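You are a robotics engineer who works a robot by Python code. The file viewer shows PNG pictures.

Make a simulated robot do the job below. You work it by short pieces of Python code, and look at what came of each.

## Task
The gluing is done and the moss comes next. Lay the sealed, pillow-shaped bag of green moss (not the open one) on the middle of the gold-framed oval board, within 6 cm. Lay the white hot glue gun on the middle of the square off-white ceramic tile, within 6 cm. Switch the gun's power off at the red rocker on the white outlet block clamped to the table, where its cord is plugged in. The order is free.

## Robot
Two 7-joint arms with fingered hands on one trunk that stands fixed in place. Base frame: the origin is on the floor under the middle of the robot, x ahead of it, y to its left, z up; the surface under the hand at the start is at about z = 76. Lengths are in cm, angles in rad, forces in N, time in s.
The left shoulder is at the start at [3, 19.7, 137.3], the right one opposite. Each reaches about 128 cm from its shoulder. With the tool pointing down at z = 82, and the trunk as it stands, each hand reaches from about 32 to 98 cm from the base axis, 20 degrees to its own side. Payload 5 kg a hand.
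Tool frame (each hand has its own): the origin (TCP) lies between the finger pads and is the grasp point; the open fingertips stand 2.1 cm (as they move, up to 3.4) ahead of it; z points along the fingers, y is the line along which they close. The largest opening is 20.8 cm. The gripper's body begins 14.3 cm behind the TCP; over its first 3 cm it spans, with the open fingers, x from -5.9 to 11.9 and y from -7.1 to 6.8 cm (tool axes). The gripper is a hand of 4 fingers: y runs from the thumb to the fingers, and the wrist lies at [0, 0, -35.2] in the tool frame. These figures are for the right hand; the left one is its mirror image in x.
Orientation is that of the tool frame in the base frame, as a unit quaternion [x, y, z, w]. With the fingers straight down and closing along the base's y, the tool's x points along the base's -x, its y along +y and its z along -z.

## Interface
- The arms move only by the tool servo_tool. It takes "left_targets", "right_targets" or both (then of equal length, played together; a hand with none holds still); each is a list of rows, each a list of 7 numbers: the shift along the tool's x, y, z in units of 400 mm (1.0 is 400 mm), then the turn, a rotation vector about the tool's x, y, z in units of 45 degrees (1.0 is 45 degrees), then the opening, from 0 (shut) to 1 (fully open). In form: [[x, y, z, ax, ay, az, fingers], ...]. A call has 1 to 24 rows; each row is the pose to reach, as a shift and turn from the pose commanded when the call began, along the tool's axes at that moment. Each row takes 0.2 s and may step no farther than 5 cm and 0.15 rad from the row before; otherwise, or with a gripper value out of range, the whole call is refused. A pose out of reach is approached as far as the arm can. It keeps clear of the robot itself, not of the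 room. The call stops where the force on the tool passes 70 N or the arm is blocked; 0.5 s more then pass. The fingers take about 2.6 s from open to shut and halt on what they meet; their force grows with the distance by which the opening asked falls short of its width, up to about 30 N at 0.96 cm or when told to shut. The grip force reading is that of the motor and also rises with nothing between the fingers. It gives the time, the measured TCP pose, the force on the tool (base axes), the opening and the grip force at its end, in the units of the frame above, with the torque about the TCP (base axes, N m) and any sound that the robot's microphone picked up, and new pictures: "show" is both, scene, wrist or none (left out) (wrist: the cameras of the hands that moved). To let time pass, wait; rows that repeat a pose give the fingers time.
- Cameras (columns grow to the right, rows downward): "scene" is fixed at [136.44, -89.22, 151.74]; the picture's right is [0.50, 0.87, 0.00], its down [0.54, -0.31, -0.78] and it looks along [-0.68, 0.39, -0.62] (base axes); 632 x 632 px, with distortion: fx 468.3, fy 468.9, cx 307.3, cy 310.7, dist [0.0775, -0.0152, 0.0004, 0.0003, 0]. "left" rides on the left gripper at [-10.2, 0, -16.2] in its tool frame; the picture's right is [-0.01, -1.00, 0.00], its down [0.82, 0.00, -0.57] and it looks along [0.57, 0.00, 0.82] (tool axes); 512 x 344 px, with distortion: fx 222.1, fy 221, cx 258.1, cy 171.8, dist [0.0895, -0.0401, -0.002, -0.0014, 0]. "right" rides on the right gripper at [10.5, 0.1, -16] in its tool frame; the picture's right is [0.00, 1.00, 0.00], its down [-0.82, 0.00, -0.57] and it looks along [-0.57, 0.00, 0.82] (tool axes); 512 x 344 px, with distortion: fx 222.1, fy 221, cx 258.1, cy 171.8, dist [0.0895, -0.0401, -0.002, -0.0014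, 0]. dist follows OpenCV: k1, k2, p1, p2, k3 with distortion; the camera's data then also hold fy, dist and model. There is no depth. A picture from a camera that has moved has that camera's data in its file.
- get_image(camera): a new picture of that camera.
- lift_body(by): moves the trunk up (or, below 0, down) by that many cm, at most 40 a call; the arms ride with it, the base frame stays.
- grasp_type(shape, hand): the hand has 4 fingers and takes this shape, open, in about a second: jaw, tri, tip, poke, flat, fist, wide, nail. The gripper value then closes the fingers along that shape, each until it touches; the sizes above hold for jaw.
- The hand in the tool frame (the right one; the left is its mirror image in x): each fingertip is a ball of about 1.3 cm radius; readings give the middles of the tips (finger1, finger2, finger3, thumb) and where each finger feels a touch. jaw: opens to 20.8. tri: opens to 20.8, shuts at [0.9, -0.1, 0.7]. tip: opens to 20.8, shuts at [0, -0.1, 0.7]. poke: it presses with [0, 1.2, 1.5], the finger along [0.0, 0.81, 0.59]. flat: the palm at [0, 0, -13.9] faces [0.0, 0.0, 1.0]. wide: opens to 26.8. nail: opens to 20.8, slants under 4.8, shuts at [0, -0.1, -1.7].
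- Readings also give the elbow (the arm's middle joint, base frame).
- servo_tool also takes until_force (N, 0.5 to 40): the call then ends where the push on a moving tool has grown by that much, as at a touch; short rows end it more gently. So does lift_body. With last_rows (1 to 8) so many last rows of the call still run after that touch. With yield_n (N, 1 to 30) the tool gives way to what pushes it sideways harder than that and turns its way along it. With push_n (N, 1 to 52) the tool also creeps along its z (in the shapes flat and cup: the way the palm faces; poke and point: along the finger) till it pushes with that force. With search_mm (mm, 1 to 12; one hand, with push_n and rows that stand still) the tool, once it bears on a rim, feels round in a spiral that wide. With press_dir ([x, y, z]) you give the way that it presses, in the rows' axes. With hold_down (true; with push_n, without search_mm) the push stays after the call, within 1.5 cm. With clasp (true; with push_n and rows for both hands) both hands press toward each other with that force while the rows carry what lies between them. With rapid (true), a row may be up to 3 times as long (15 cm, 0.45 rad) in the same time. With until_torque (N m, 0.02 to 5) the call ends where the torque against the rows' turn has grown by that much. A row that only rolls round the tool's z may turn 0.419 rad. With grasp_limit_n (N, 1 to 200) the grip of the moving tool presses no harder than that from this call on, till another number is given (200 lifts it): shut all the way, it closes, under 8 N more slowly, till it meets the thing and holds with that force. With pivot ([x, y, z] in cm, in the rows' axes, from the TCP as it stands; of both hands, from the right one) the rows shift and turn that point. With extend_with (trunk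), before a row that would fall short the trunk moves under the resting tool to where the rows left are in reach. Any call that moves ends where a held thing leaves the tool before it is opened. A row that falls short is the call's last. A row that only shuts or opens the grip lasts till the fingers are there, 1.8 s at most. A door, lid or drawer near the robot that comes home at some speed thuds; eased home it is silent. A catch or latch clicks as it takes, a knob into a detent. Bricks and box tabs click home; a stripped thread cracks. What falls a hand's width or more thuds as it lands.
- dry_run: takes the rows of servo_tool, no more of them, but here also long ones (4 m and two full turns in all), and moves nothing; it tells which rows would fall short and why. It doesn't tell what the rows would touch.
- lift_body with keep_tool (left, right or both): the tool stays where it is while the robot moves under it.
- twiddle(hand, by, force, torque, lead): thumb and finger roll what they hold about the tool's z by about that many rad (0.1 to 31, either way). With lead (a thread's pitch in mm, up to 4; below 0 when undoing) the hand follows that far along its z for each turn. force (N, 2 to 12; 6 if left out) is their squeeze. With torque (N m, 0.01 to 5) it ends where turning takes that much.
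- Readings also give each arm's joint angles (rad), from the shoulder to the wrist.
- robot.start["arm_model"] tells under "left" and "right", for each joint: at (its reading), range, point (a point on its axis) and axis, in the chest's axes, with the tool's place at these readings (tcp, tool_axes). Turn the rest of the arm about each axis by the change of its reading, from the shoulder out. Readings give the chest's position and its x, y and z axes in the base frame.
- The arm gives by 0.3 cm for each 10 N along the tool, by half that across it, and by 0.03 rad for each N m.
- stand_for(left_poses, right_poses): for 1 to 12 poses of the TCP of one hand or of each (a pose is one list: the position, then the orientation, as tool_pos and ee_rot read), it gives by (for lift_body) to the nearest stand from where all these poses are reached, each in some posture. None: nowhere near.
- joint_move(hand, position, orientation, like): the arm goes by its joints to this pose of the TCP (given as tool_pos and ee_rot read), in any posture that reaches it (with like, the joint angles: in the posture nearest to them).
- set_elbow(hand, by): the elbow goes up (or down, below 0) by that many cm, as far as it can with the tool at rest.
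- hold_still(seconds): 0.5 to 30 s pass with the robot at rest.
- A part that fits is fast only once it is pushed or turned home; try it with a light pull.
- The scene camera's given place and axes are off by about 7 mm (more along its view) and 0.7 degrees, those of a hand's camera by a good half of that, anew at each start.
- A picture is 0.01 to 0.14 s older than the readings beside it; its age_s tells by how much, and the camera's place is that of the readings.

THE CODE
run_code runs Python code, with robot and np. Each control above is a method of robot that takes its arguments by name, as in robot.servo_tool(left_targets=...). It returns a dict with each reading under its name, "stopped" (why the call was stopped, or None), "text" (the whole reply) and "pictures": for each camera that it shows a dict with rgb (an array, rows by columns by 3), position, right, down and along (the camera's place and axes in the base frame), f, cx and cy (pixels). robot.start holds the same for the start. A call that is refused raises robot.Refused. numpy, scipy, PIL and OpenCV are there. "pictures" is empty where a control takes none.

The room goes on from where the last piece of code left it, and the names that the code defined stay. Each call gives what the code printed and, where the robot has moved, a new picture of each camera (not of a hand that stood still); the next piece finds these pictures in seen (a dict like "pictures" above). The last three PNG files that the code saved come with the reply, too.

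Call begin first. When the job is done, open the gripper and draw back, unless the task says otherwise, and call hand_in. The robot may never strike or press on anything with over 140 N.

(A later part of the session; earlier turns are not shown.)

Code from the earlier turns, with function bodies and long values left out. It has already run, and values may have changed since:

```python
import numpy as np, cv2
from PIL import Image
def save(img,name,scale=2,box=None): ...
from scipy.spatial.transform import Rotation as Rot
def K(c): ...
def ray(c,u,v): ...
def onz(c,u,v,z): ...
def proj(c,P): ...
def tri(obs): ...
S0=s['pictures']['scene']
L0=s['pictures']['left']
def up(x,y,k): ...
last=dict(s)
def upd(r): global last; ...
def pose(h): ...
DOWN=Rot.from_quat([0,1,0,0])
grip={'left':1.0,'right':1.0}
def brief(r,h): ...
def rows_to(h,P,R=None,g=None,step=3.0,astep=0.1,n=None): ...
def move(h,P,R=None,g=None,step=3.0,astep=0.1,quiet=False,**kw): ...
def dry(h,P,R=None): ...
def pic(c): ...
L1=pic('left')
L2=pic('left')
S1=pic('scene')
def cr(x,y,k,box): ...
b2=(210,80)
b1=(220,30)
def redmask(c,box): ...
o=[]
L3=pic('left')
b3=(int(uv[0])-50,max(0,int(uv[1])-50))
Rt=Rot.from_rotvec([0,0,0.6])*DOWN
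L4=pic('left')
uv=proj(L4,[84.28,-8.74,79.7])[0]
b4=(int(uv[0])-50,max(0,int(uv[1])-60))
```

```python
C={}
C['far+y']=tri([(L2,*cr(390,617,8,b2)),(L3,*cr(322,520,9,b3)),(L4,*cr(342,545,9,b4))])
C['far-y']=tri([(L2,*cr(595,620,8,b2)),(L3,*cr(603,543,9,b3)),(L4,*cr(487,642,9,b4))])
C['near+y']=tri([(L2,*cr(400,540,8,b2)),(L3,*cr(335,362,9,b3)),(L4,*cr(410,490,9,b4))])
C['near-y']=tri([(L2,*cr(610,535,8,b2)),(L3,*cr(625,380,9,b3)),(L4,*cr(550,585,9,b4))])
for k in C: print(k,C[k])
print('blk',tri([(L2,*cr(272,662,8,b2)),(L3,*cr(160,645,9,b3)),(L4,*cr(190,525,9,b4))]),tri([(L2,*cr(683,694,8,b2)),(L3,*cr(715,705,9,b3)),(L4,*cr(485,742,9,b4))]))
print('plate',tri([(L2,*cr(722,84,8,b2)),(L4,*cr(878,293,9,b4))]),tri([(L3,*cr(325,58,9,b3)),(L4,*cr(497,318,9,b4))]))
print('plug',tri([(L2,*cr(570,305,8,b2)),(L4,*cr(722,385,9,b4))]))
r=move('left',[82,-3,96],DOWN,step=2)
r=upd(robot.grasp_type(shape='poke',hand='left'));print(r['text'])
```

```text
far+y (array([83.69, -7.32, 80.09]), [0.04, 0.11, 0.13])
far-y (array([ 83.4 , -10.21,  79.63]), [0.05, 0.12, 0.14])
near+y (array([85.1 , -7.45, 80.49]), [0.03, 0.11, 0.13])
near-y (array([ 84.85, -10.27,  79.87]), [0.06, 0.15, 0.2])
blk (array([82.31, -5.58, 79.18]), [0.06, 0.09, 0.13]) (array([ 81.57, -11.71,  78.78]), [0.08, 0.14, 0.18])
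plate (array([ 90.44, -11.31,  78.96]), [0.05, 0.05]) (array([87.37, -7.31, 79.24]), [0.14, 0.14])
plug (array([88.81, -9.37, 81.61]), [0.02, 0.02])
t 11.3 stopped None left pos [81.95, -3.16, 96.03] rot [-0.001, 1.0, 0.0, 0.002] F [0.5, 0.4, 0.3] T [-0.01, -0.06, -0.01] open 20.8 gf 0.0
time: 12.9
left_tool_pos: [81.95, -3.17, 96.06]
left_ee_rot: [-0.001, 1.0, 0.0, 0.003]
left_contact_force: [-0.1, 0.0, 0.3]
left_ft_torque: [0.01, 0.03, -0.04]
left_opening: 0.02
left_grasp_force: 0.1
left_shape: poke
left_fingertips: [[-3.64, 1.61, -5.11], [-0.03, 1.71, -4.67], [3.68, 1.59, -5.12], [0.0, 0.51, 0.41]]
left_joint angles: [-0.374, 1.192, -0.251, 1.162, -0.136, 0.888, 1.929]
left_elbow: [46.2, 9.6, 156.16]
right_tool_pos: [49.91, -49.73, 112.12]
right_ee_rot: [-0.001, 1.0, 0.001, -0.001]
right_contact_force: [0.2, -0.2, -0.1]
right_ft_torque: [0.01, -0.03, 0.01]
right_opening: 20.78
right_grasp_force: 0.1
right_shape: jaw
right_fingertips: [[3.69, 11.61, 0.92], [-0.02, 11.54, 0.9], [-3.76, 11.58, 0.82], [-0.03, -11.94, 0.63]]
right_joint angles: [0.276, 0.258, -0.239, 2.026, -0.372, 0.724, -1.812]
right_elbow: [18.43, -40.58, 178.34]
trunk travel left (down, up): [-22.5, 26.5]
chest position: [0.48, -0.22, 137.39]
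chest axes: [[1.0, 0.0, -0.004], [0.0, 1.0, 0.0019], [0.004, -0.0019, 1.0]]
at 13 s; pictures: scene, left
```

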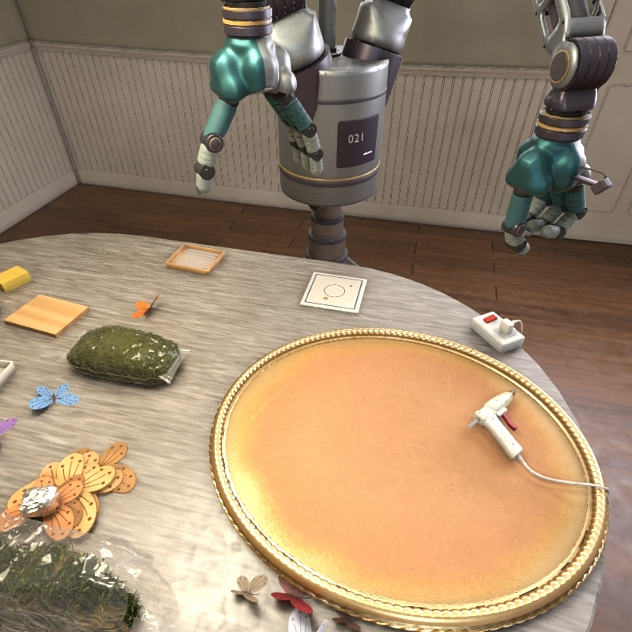

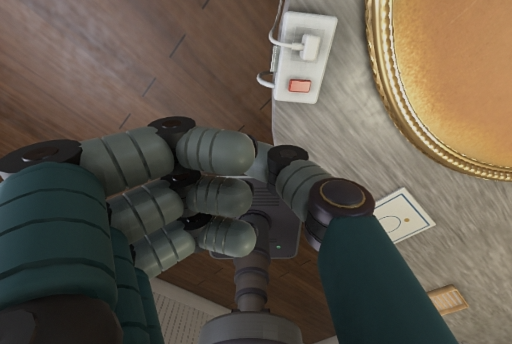

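```python
grip['left']=0.0
def tips(h):
    p,R=pose(h); return p+R.apply(np.array(last[h+'_fingertips']))
Rp=Rot.from_rotvec([-0.2,0,0])*DOWN
print(Rp.as_matrix())
tl=np.array(last['left_fingertips'][3])
def ball_to(B,**kw): return move('left',np.array(B)-Rp.apply(tl),Rp,**kw)
r=ball_to([84.3,-7.9,88],step=2)
r=ball_to([84.3,-7.9,83.5],step=1,until_force=3)
print(tips('left'))
def overlay(c,pts,rad=1.3,scale=6,box=None,name='a.png',marks=()):
    img=c['rgb']
    if box is None: box=(0,0,img.shape[1],img.shape[0])
    x0,y0,x1,y1=box
    im=cv2.resize(np.ascontiguousarray(img[y0:y1,x0:x1]),None,fx=scale,fy=scale,interpolation=cv2.INTER_CUBIC)
    f=lambda uv:(int(round((uv[0]-x0+.5)*scale-.5)),int(round((uv[1]-y0+.5)*scale-.5)))
    for P in pts:
        d=np.array(P)-c['position'];d/=np.linalg.norm(d);a=np.cross(d,[0.3,0.2,1]);a/=np.linalg.norm(a);b=np.cross(d,a)
        cir=proj(c,[P+rad*(np.cos(t)*a+np.sin(t)*b) for t in np.linspace(0,2*np.pi,30)])
        cv2.polylines(im,[np.array([f(q) for q in cir])],True,(0,255,0),1)
    for P in marks:
        cv2.drawMarker(im,f(proj(c,P)[0]),(0,80,255),cv2.MARKER_CROSS,12,2)
    Image.fromarray(im).save(name)
L5=pic('left');S5=pic('scene')
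RK=[C[k][0] for k in C]
overlay(L5,tips('left'),box=(170,90,340,270),marks=RK)
overlay(S5,tips('left'),box=(450,260,550,360),scale=9,name='b.png',marks=RK)
```

```text
[[-1.    0.    0.  ]
 [ 0.    0.98 -0.2 ]
 [-0.   -0.2  -0.98]]
t 14.4 stopped None left pos [84.23, -7.99, 88.55] rot [0.003, 0.995, -0.096, -0.004] F [0.0, -0.2, -0.6] T [0.03, 0.02, 0.0] open 0.02 gf 0.1
t 16.7 stopped None left pos [84.32, -8.46, 83.96] rot [0.0, 0.995, -0.105, 0.0] F [0.6, 0.0, 0.2] T [0.0, 0.05, 0.02] open 0.02 gf 0.0
[[88.08 -5.68 88.76]
 [84.3  -5.69 88.78]
 [80.63 -5.53 88.71]
 [84.34 -8.56 83.37]]
at 17 s; pictures: scene, left, a.png, b.png
```

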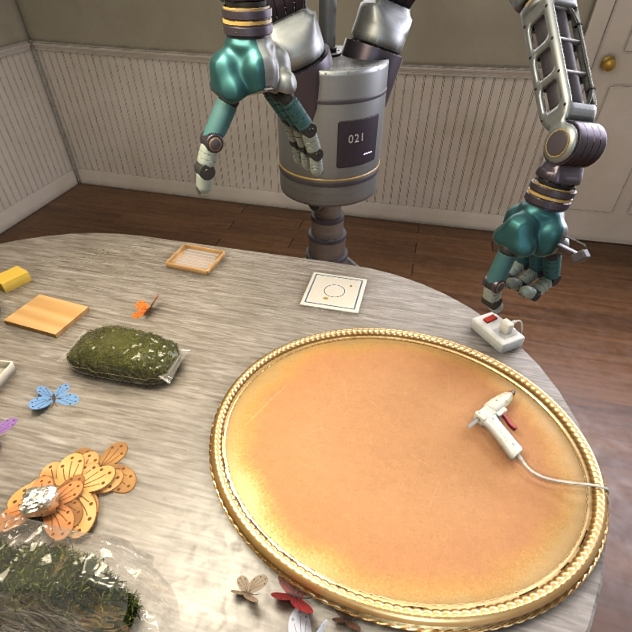

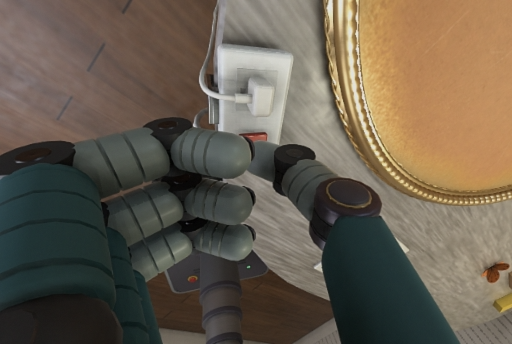

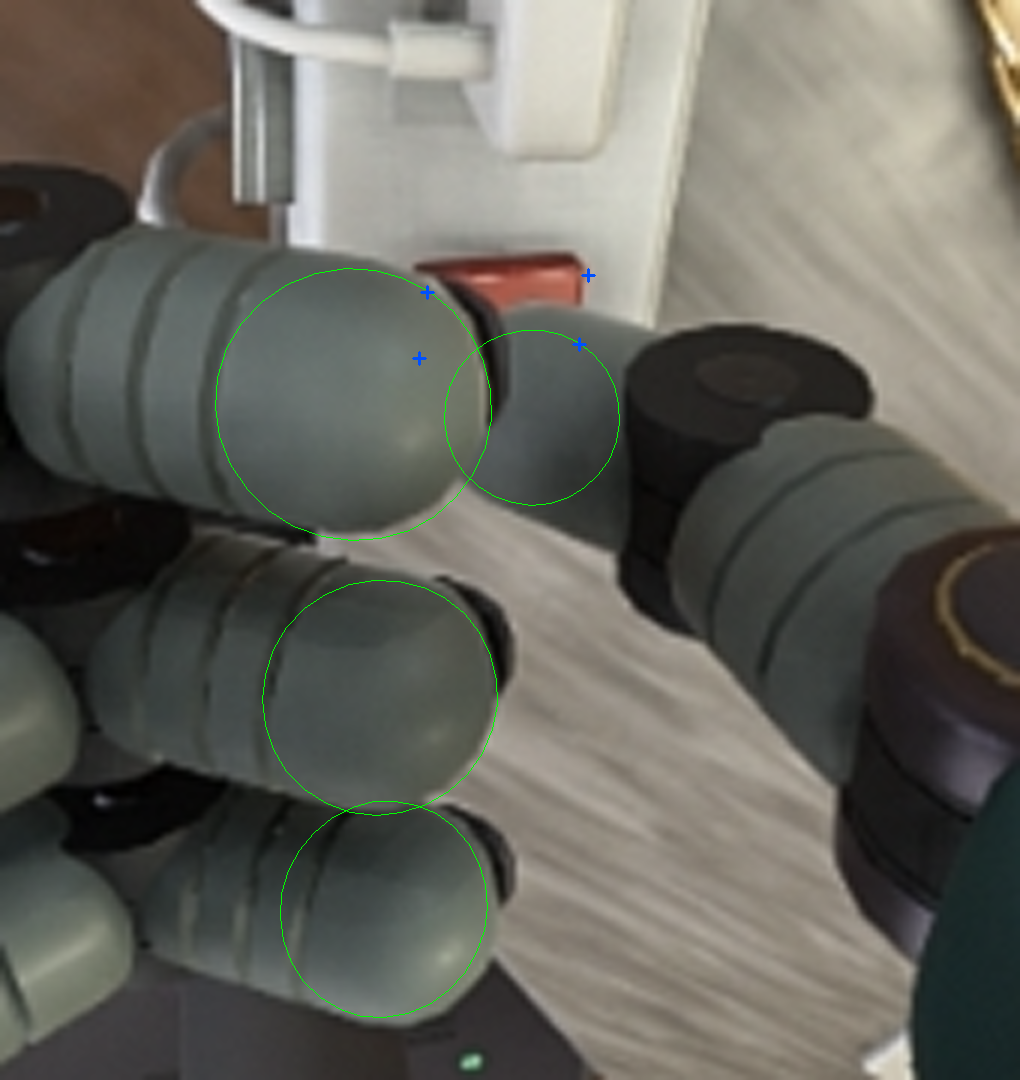

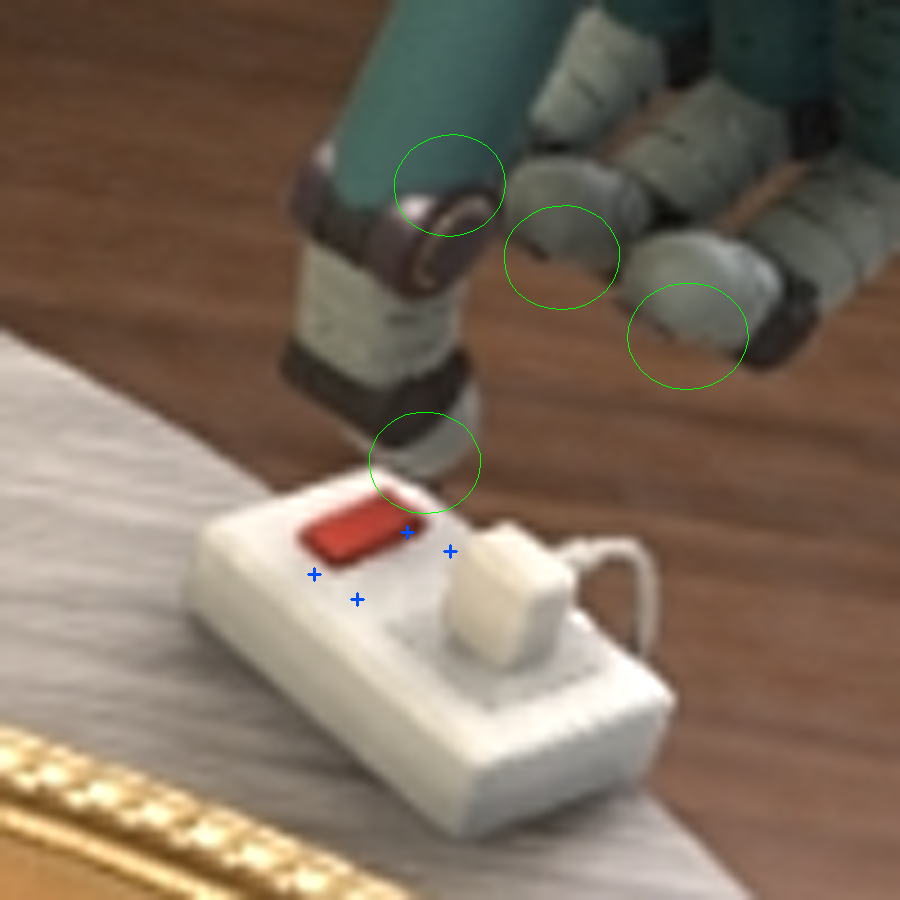

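```python
tl=np.array(last['left_fingertips'][3]);print(tl)
r=ball_to([84.25,-7.95,82.8],step=0.5,until_force=3)
print(tips('left')[3])
r=ball_to([84.25,-7.95,80.7],step=0.12,until_force=5)
print(r['text']);print(tips('left')[3])
L6=pic('left');S6=pic('scene')
overlay(L6,tips('left'),box=(170,90,340,270),marks=RK)
overlay(S6,[],box=(450,260,550,360),scale=9,name='b.png')
```

```text
[-0.02  0.03  0.6 ]
t 17.6 stopped None left pos [84.22, -7.8, 83.34] rot [0.0, 0.995, -0.1, 0.0] F [-1.0, 0.1, 0.5] T [-0.04, 0.02, -0.05] open 0.02 gf 0.1
[84.24 -7.89 82.75]
t 21.3 stopped stopped in row 16 (left hand): the force on the tool changed by as much as was asked; the commanded pose now lies on the row's line, as far along as the tool got left pos [84.14, -8.05, 81.91] rot [0.0, 0.995, -0.1, 0.0] F [-0.5, -0.8, 0.9] T [0.01, 0.01, -0.04] open 0.02 gf 0.1
time: 21.3
left_tool_pos: [84.14, -8.05, 81.91]
left_ee_rot: [0.0, 0.995, -0.1, 0.0]
left_contact_force: [-0.5, -0.8, 0.9]
left_ft_torque: [0.01, 0.01, -0.04]
left_opening: 0.02
left_grasp_force: 0.1
left_shape: poke
left_fingertips: [[-3.76, 1.72, -5.28], [0.02, 1.7, -5.29], [3.69, 1.87, -5.26], [0.02, -0.1, 0.42]]
left_touch: [-, -, -, [0.91, 0.49, 2.31]]
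left_joint angles: [-0.208, 1.431, -0.126, 0.951, -0.033, 0.782, 1.782]
left_elbow: [50.23, 11.57, 143.26]
right_tool_pos: [49.88, -49.57, 112.1]
right_ee_rot: [-0.001, 1.0, 0.001, -0.001]
right_contact_force: [-0.5, -0.1, 0.5]
right_ft_torque: [-0.04, -0.01, -0.01]
right_opening: 20.78
right_grasp_force: 0.1
right_shape: jaw
right_fingertips: [[3.69, 11.61, 0.92], [-0.02, 11.54, 0.9], [-3.76, 11.58, 0.82], [-0.03, -11.94, 0.63]]
right_joint angles: [0.276, 0.258, -0.239, 2.026, -0.372, 0.724, -1.813]
right_elbow: [18.36, -40.33, 178.21]
left joints allow a turn about the tool's z of: [5.236, -1.396]
trunk travel left (down, up): [-22.8, 26.2]
chest position: [0.49, -0.21, 137.39]
chest axes: [[1.0, 0.0, -0.0041], [0.0, 1.0, 0.0018], [0.0041, -0.0018, 1.0]]
heard: click
stopped in row 16 (left hand): the force on the tool changed by as much as was asked; the commanded pose now lies on the row's line, as far along as the tool got
[84.12 -8.23 81.52]
at 21 s; pictures: scene, left, a.png, b.png
```

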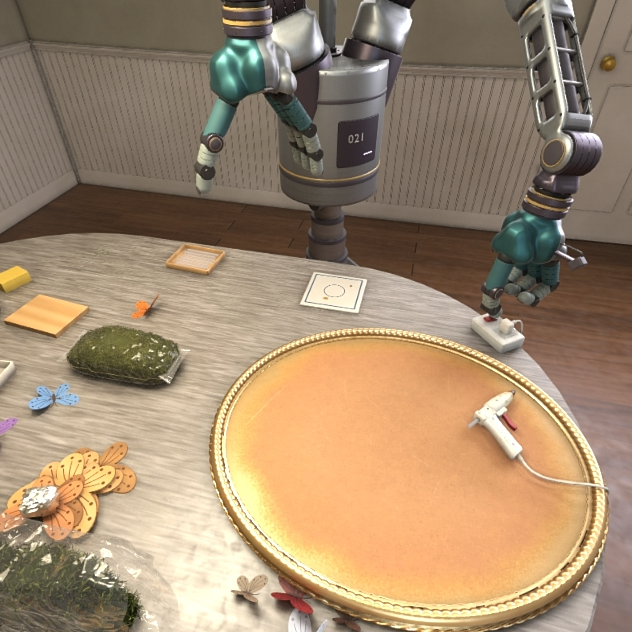

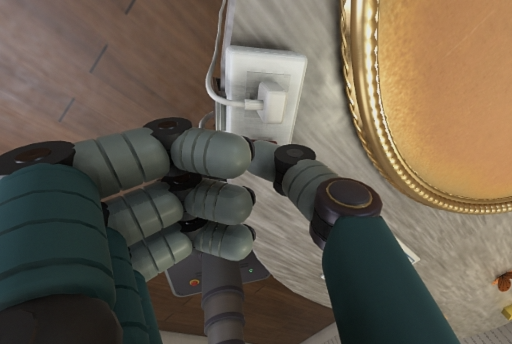

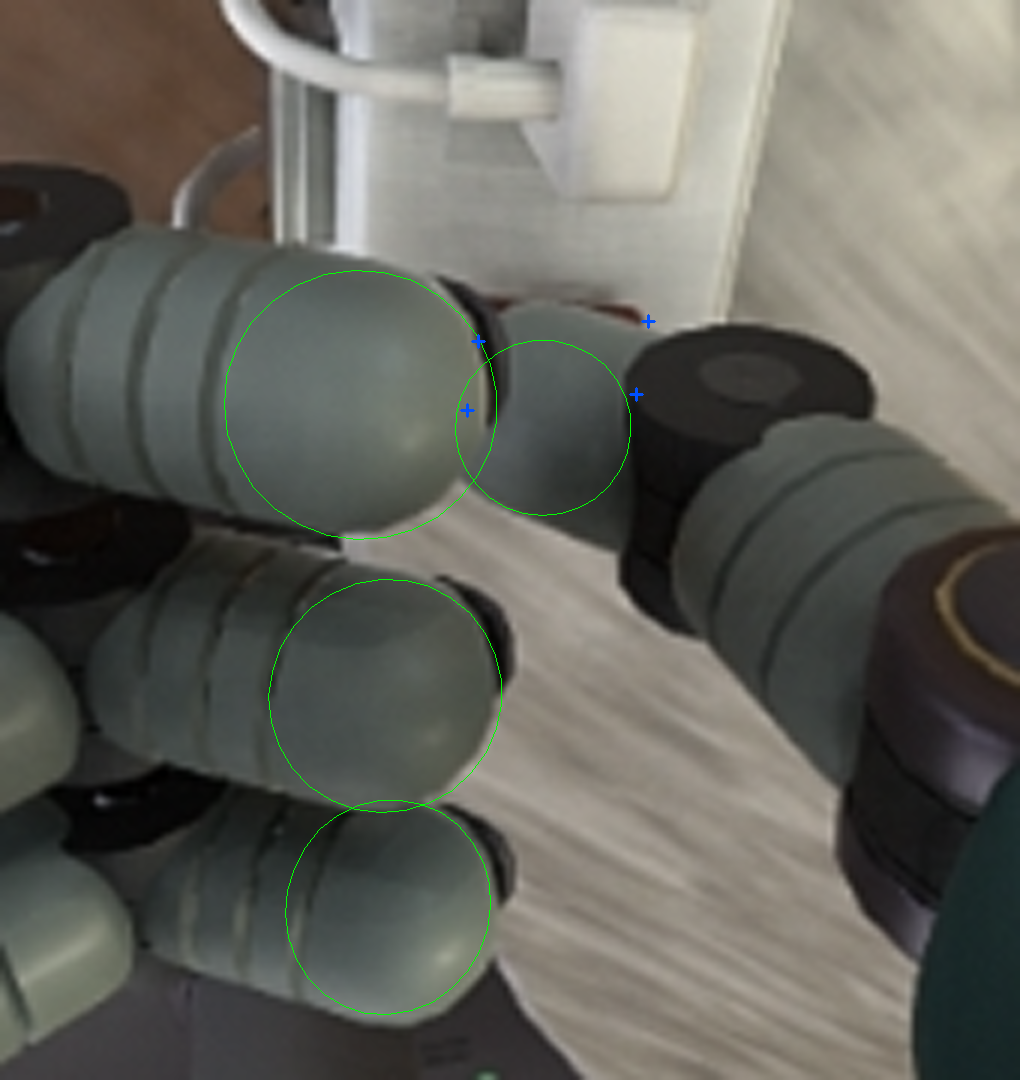

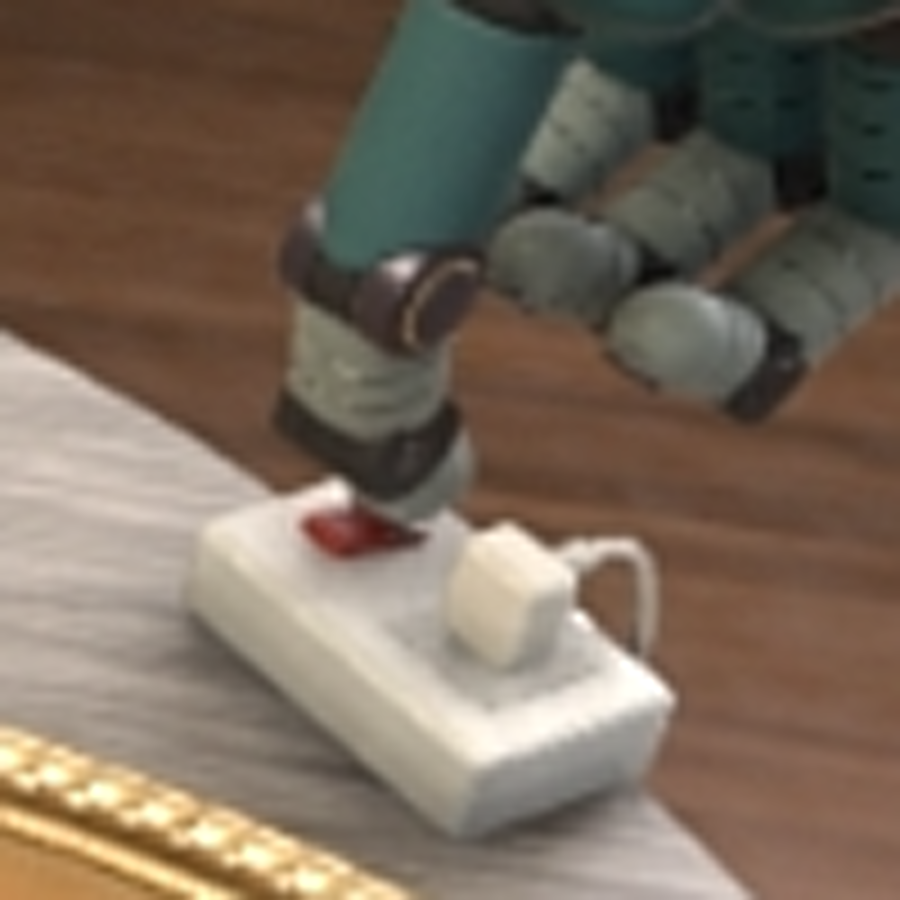

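```python
p,R=pose('left')
r=move('left',p+[0,0,10],step=1.5);print([l for l in r['text'].split('\n') if 'heard' in l])
r=move('left',[84,-4,96],DOWN,step=2)
r=upd(robot.grasp_type(shape='jaw',hand='left'));grip['left']=1.0
r=move('left',[86,-5,89],Rt,step=2)
L7=pic('left');S7=pic('scene')
def crop(c,box,k): 
    x0,y0,x1,y1=box; return cv2.resize(np.ascontiguousarray(c['rgb'][y0:y1,x0:x1]),None,fx=k,fy=k,interpolation=cv2.INTER_CUBIC)
Image.fromarray(np.hstack([crop(L4,(234,106,314,176),8),crop(L7,(234,106,314,176),8)])).save('a.png')
Image.fromarray(np.hstack([crop(S0,(465,300,535,360),9),crop(S7,(465,300,535,360),9)])).save('b.png')
```

```text
t 23.2 stopped None left pos [84.23, -7.97, 91.83] rot [-0.001, 0.995, -0.098, 0.001] F [0.3, 0.2, -0.3] T [0.02, 0.04, 0.01] open 0.02 gf 0.0
[]
t 24.3 stopped None left pos [83.91, -4.12, 96.24] rot [-0.002, 1.0, -0.004, 0.0] F [-0.1, 0.3, -0.1] T [0.0, -0.03, 0.0] open 0.02 gf 0.0
t 26.9 stopped None left pos [86.01, -4.98, 88.95] rot [-0.296, 0.955, 0.0, -0.002] F [0.0, 0.2, -0.1] T [-0.03, -0.03, -0.03] open 20.77 gf 0.1
at 27 s; pictures: scene, left, a.png, b.png
```

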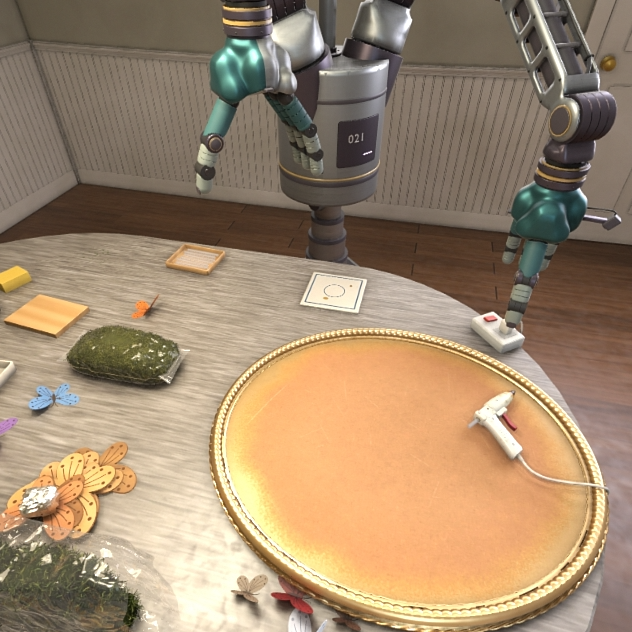

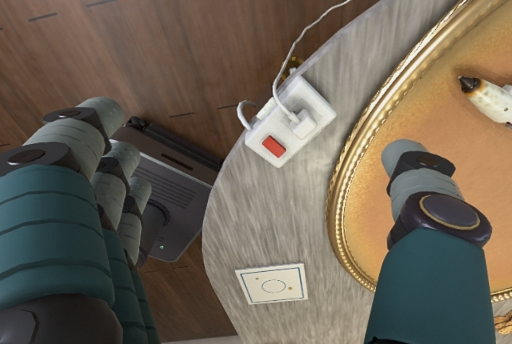

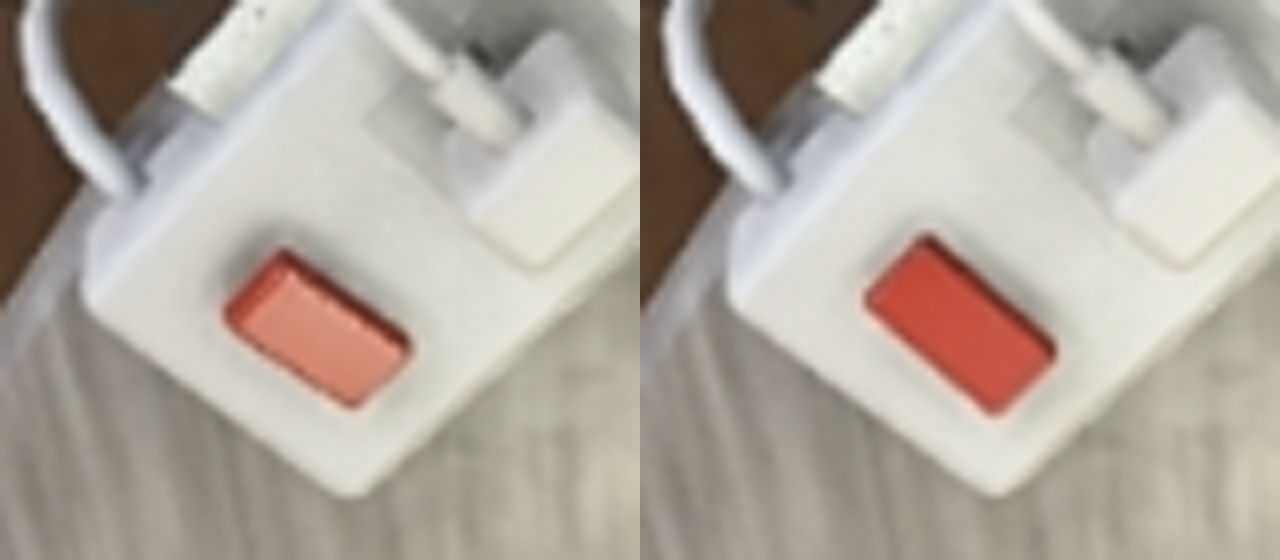

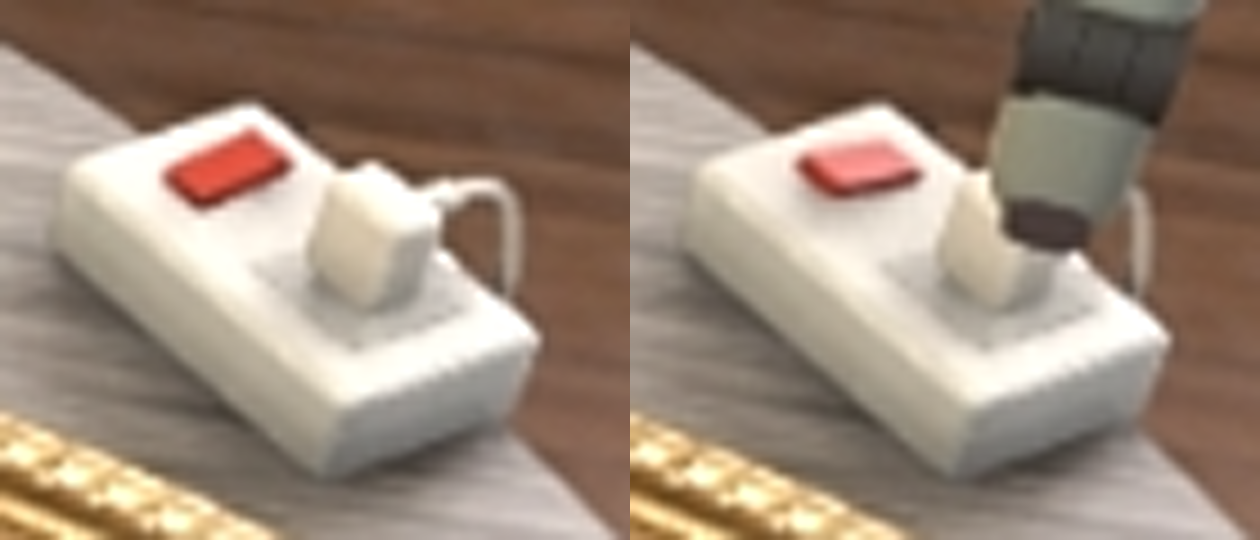

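```python
r=move('left',[86,0,98],Rt,step=2.5)
Rv=Rot.from_rotvec([0,-0.55,0])*Rot.from_rotvec([0,0,1.15])*DOWN
dry('left',[100,14,98],Rv)
r=move('left',[100,14,98],Rv,step=3)
L8=pic('left');save(L8['rgb'],'a.png',2.5)
```

```text
t 28.4 stopped None left pos [85.99, 0.03, 97.99] rot [-0.294, 0.956, -0.002, 0.002] F [-0.3, 1.0, -0.3] T [-0.01, 0.02, 0.02] open 20.77 gf 0.1
every row is in reach
left fingertips at the last pose, as now bent (base frame): [[92.5, 22.2, 92.6], [91.3, 18.7, 91.8], [90.0, 15.4, 91.0], [109.5, 9.1, 103.3]]
t 30.6 stopped None left pos [99.89, 13.97, 98.07] rot [-0.522, 0.808, -0.148, 0.227] F [-0.4, 0.8, 1.2] T [-0.08, 0.03, -0.02] open 20.77 gf 0.0
at 31 s; pictures: scene, left, a.png
```

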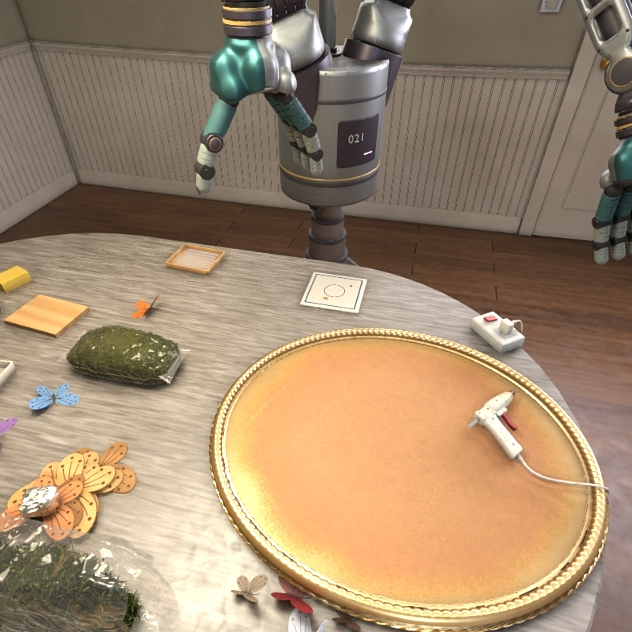

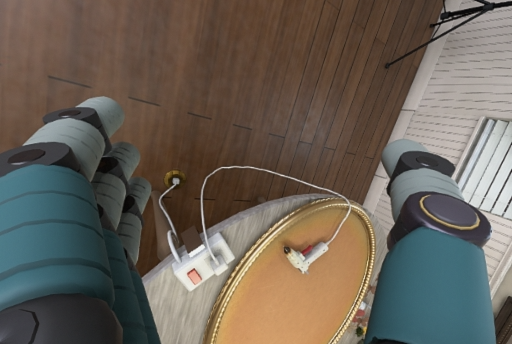

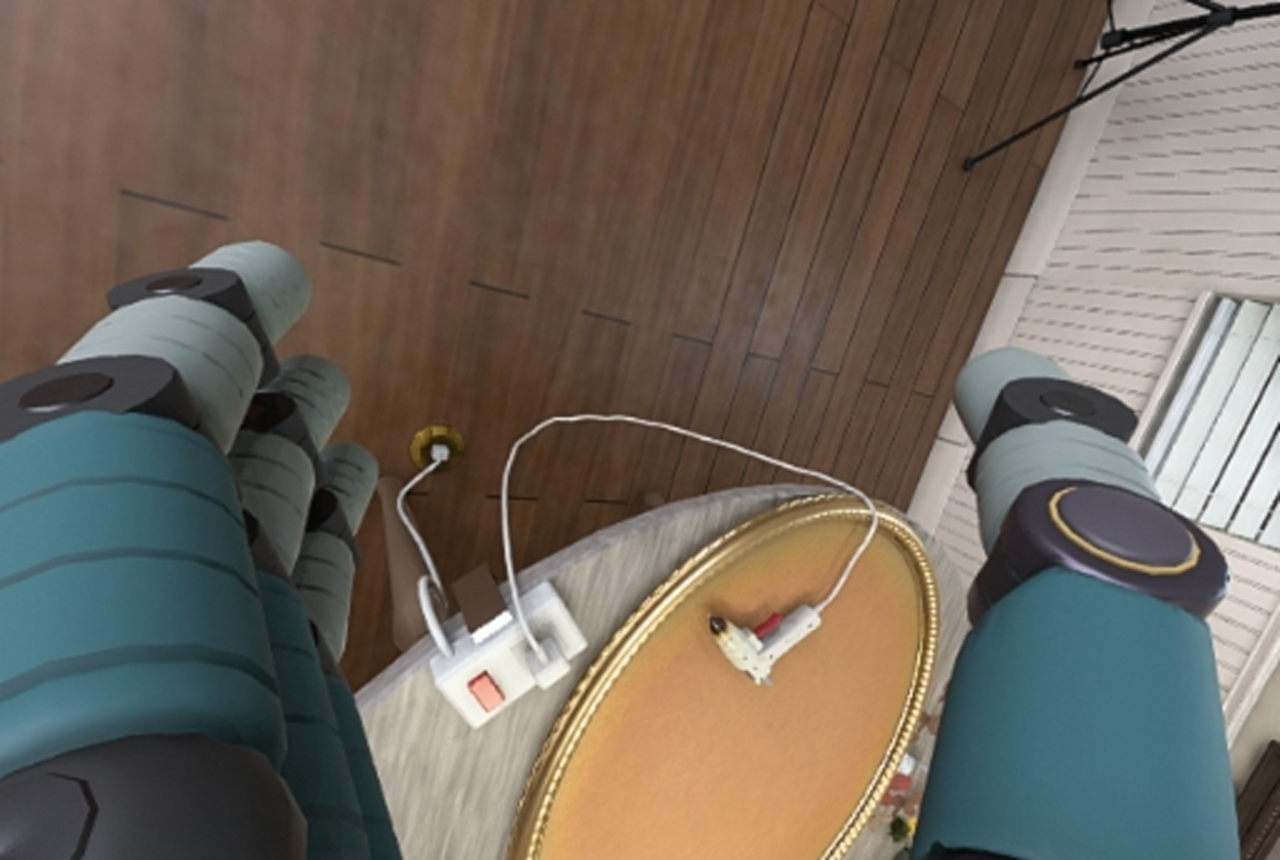

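```python
def Rz(a): return Rot.from_rotvec([0,0,a])
def Ry(a): return Rot.from_rotvec([0,a,0])
def Rx(a): return Rot.from_rotvec([a,0,0])
Rv=Rz(-0.35)*Ry(-0.75)*DOWN
print(Rv.as_matrix())
dry('left',[100,-5,102],Rv)
r=move('left',[100,-5,102],Rv)
dry('left',[106,-24,92],Rv)
r=move('left',[106,-24,92],Rv)
L9=pic('left');uv=proj(L9,[105,-28,78])[0];print(uv)
b9=(int(uv[0])-80,int(uv[1])-80); save(L9['rgb'],'a.png',7,(b9[0],b9[1],b9[0]+160,b9[1]+160));print(b9)
save(S7['rgb'],'b.png',11,(455,380,545,475))
```

```text
[[-0.69  0.34  0.64]
 [ 0.25  0.94 -0.23]
 [-0.68  0.   -0.73]]
every row is in reach
left fingertips at the last pose, as now bent (base frame): [[107.1, 4.9, 103.9], [104.5, 5.7, 101.3], [102.0, 6.8, 98.8], [96.4, -16.4, 101.4]]
t 34.2 stopped None left pos [100.18, -4.93, 101.88] rot [0.162, 0.916, -0.058, 0.363] F [0.8, 0.1, -0.2] T [0.02, -0.01, 0.0] open 20.77 gf 0.1
every row is in reach
left fingertips at the last pose, as now bent (base frame): [[113.0, -14.2, 93.9], [110.4, -13.4, 91.4], [107.9, -12.4, 88.9], [102.1, -35.5, 91.7]]
t 37.0 stopped None left pos [105.86, -24.27, 91.89] rot [0.161, 0.917, -0.062, 0.359] F [0.1, -0.2, 0.2] T [-0.03, -0.02, 0.03] open 20.77 gf 0.0
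[283.39 176.41]
(203, 96)
at 37 s; pictures: scene, left, a.png, b.png
```

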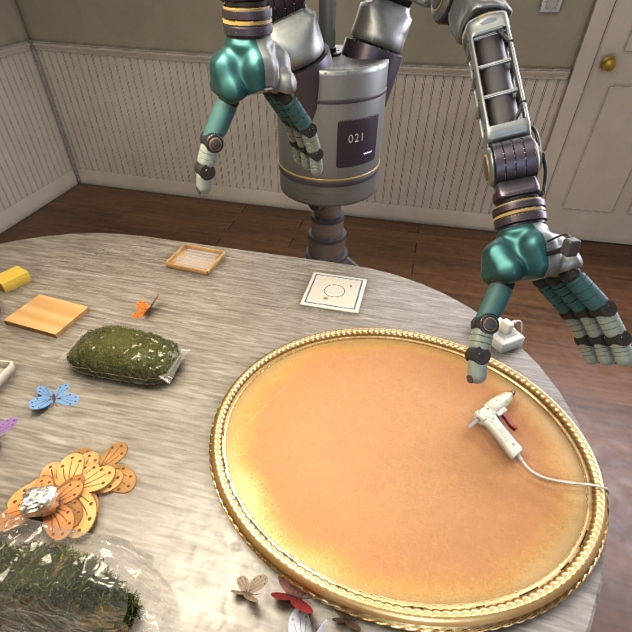

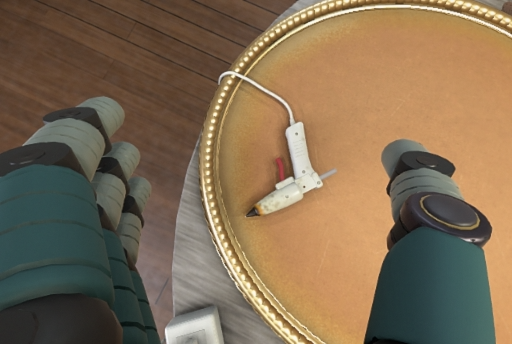

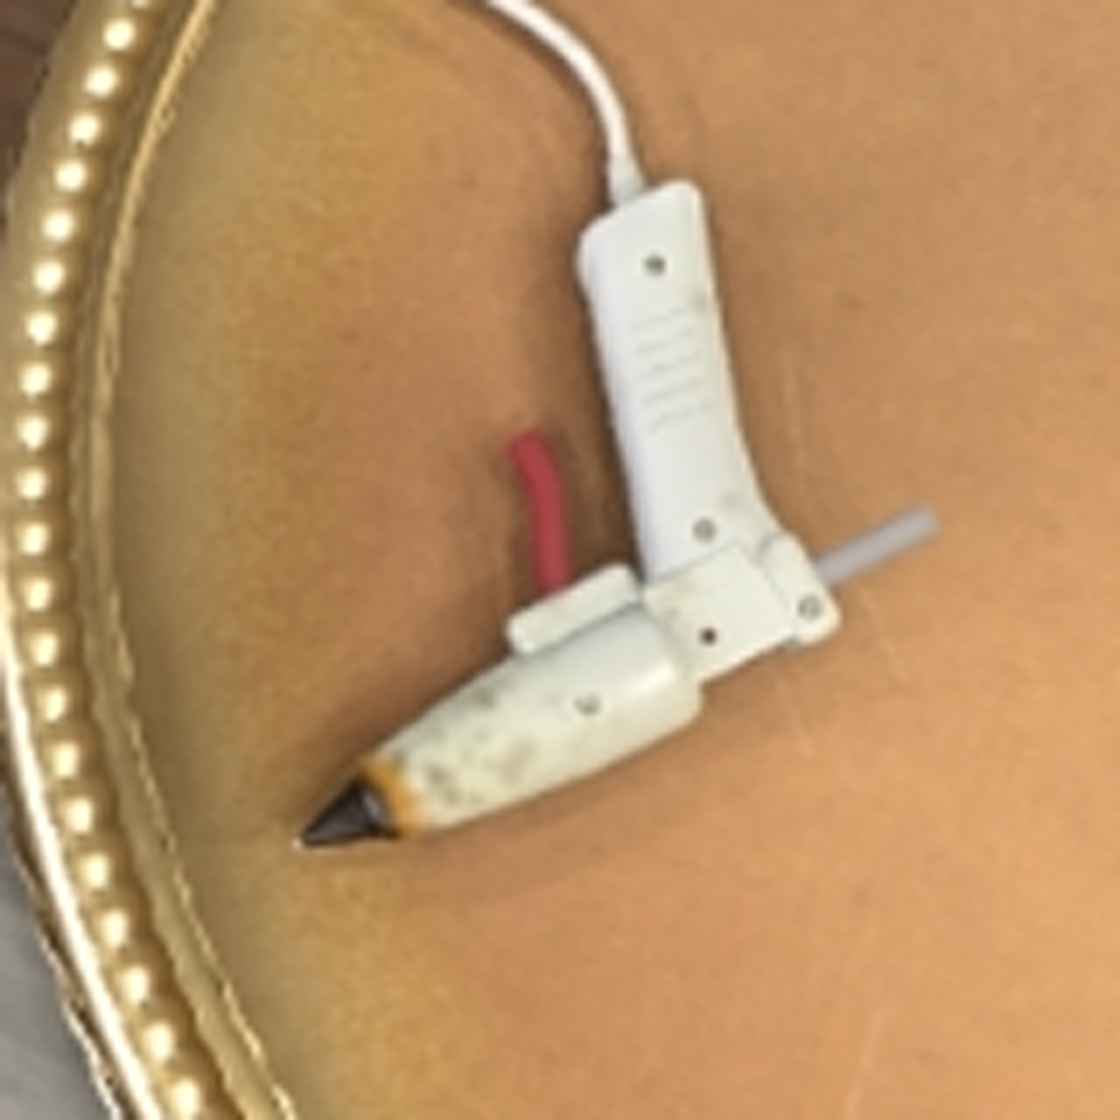

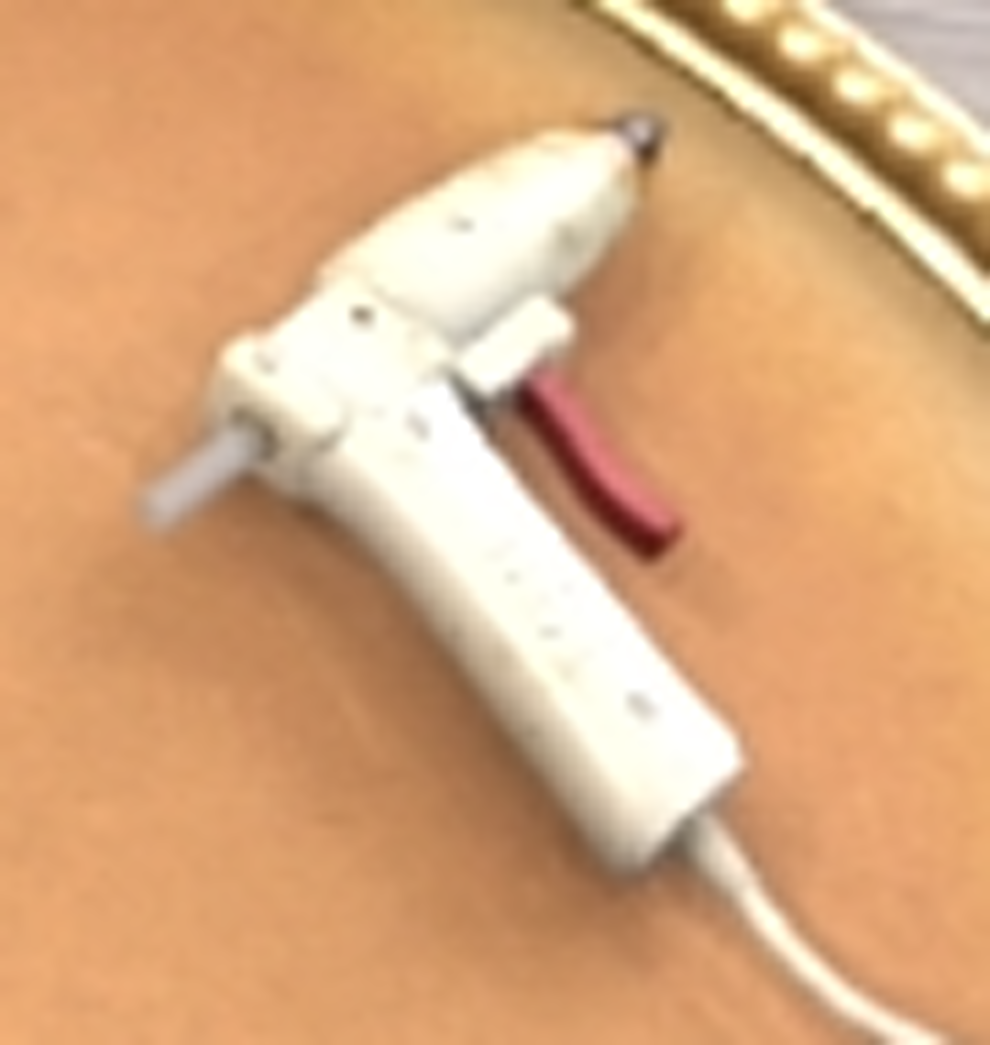

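```python
dry('left',[98,-36,93],Rv)
r=move('left',[98,-36,93],Rv)
L10=pic('left');uv=proj(L10,[105,-28,78])[0];print(uv)
b10=(int(uv[0])-80,max(0,int(uv[1])-80)); save(L10['rgb'],'a.png',7,(b10[0],b10[1],b10[0]+160,b10[1]+160));print(b10)
r=move('left',[105,-12,92],Rv)
L11=pic('left');uv=proj(L11,[105,-28,78])[0];print(uv)
b11=(int(uv[0])-80,max(0,int(uv[1])-80)); save(L11['rgb'],'b.png',7,(b11[0],b11[1],b11[0]+160,b11[1]+160));print(b11)
```

```text
every row is in reach
left fingertips at the last pose, as now bent (base frame): [[105.1, -25.9, 95.1], [102.5, -25.1, 92.5], [100.0, -24.1, 90.0], [94.2, -47.2, 92.9]]
t 39.2 stopped None left pos [98.0, -35.8, 93.27] rot [0.162, 0.917, -0.066, 0.359] F [-0.4, -0.2, 0.4] T [0.0, 0.04, 0.01] open 20.77 gf 0.0
[193.72 154.77]
(113, 74)
t 42.2 stopped None left pos [104.98, -12.09, 91.81] rot [0.163, 0.915, -0.067, 0.362] F [0.7, -0.2, 0.7] T [0.0, 0.02, 0.02] open 20.77 gf 0.1
[357.79 143.19]
(277, 63)
at 42 s; pictures: scene, left, a.png, b.png
```

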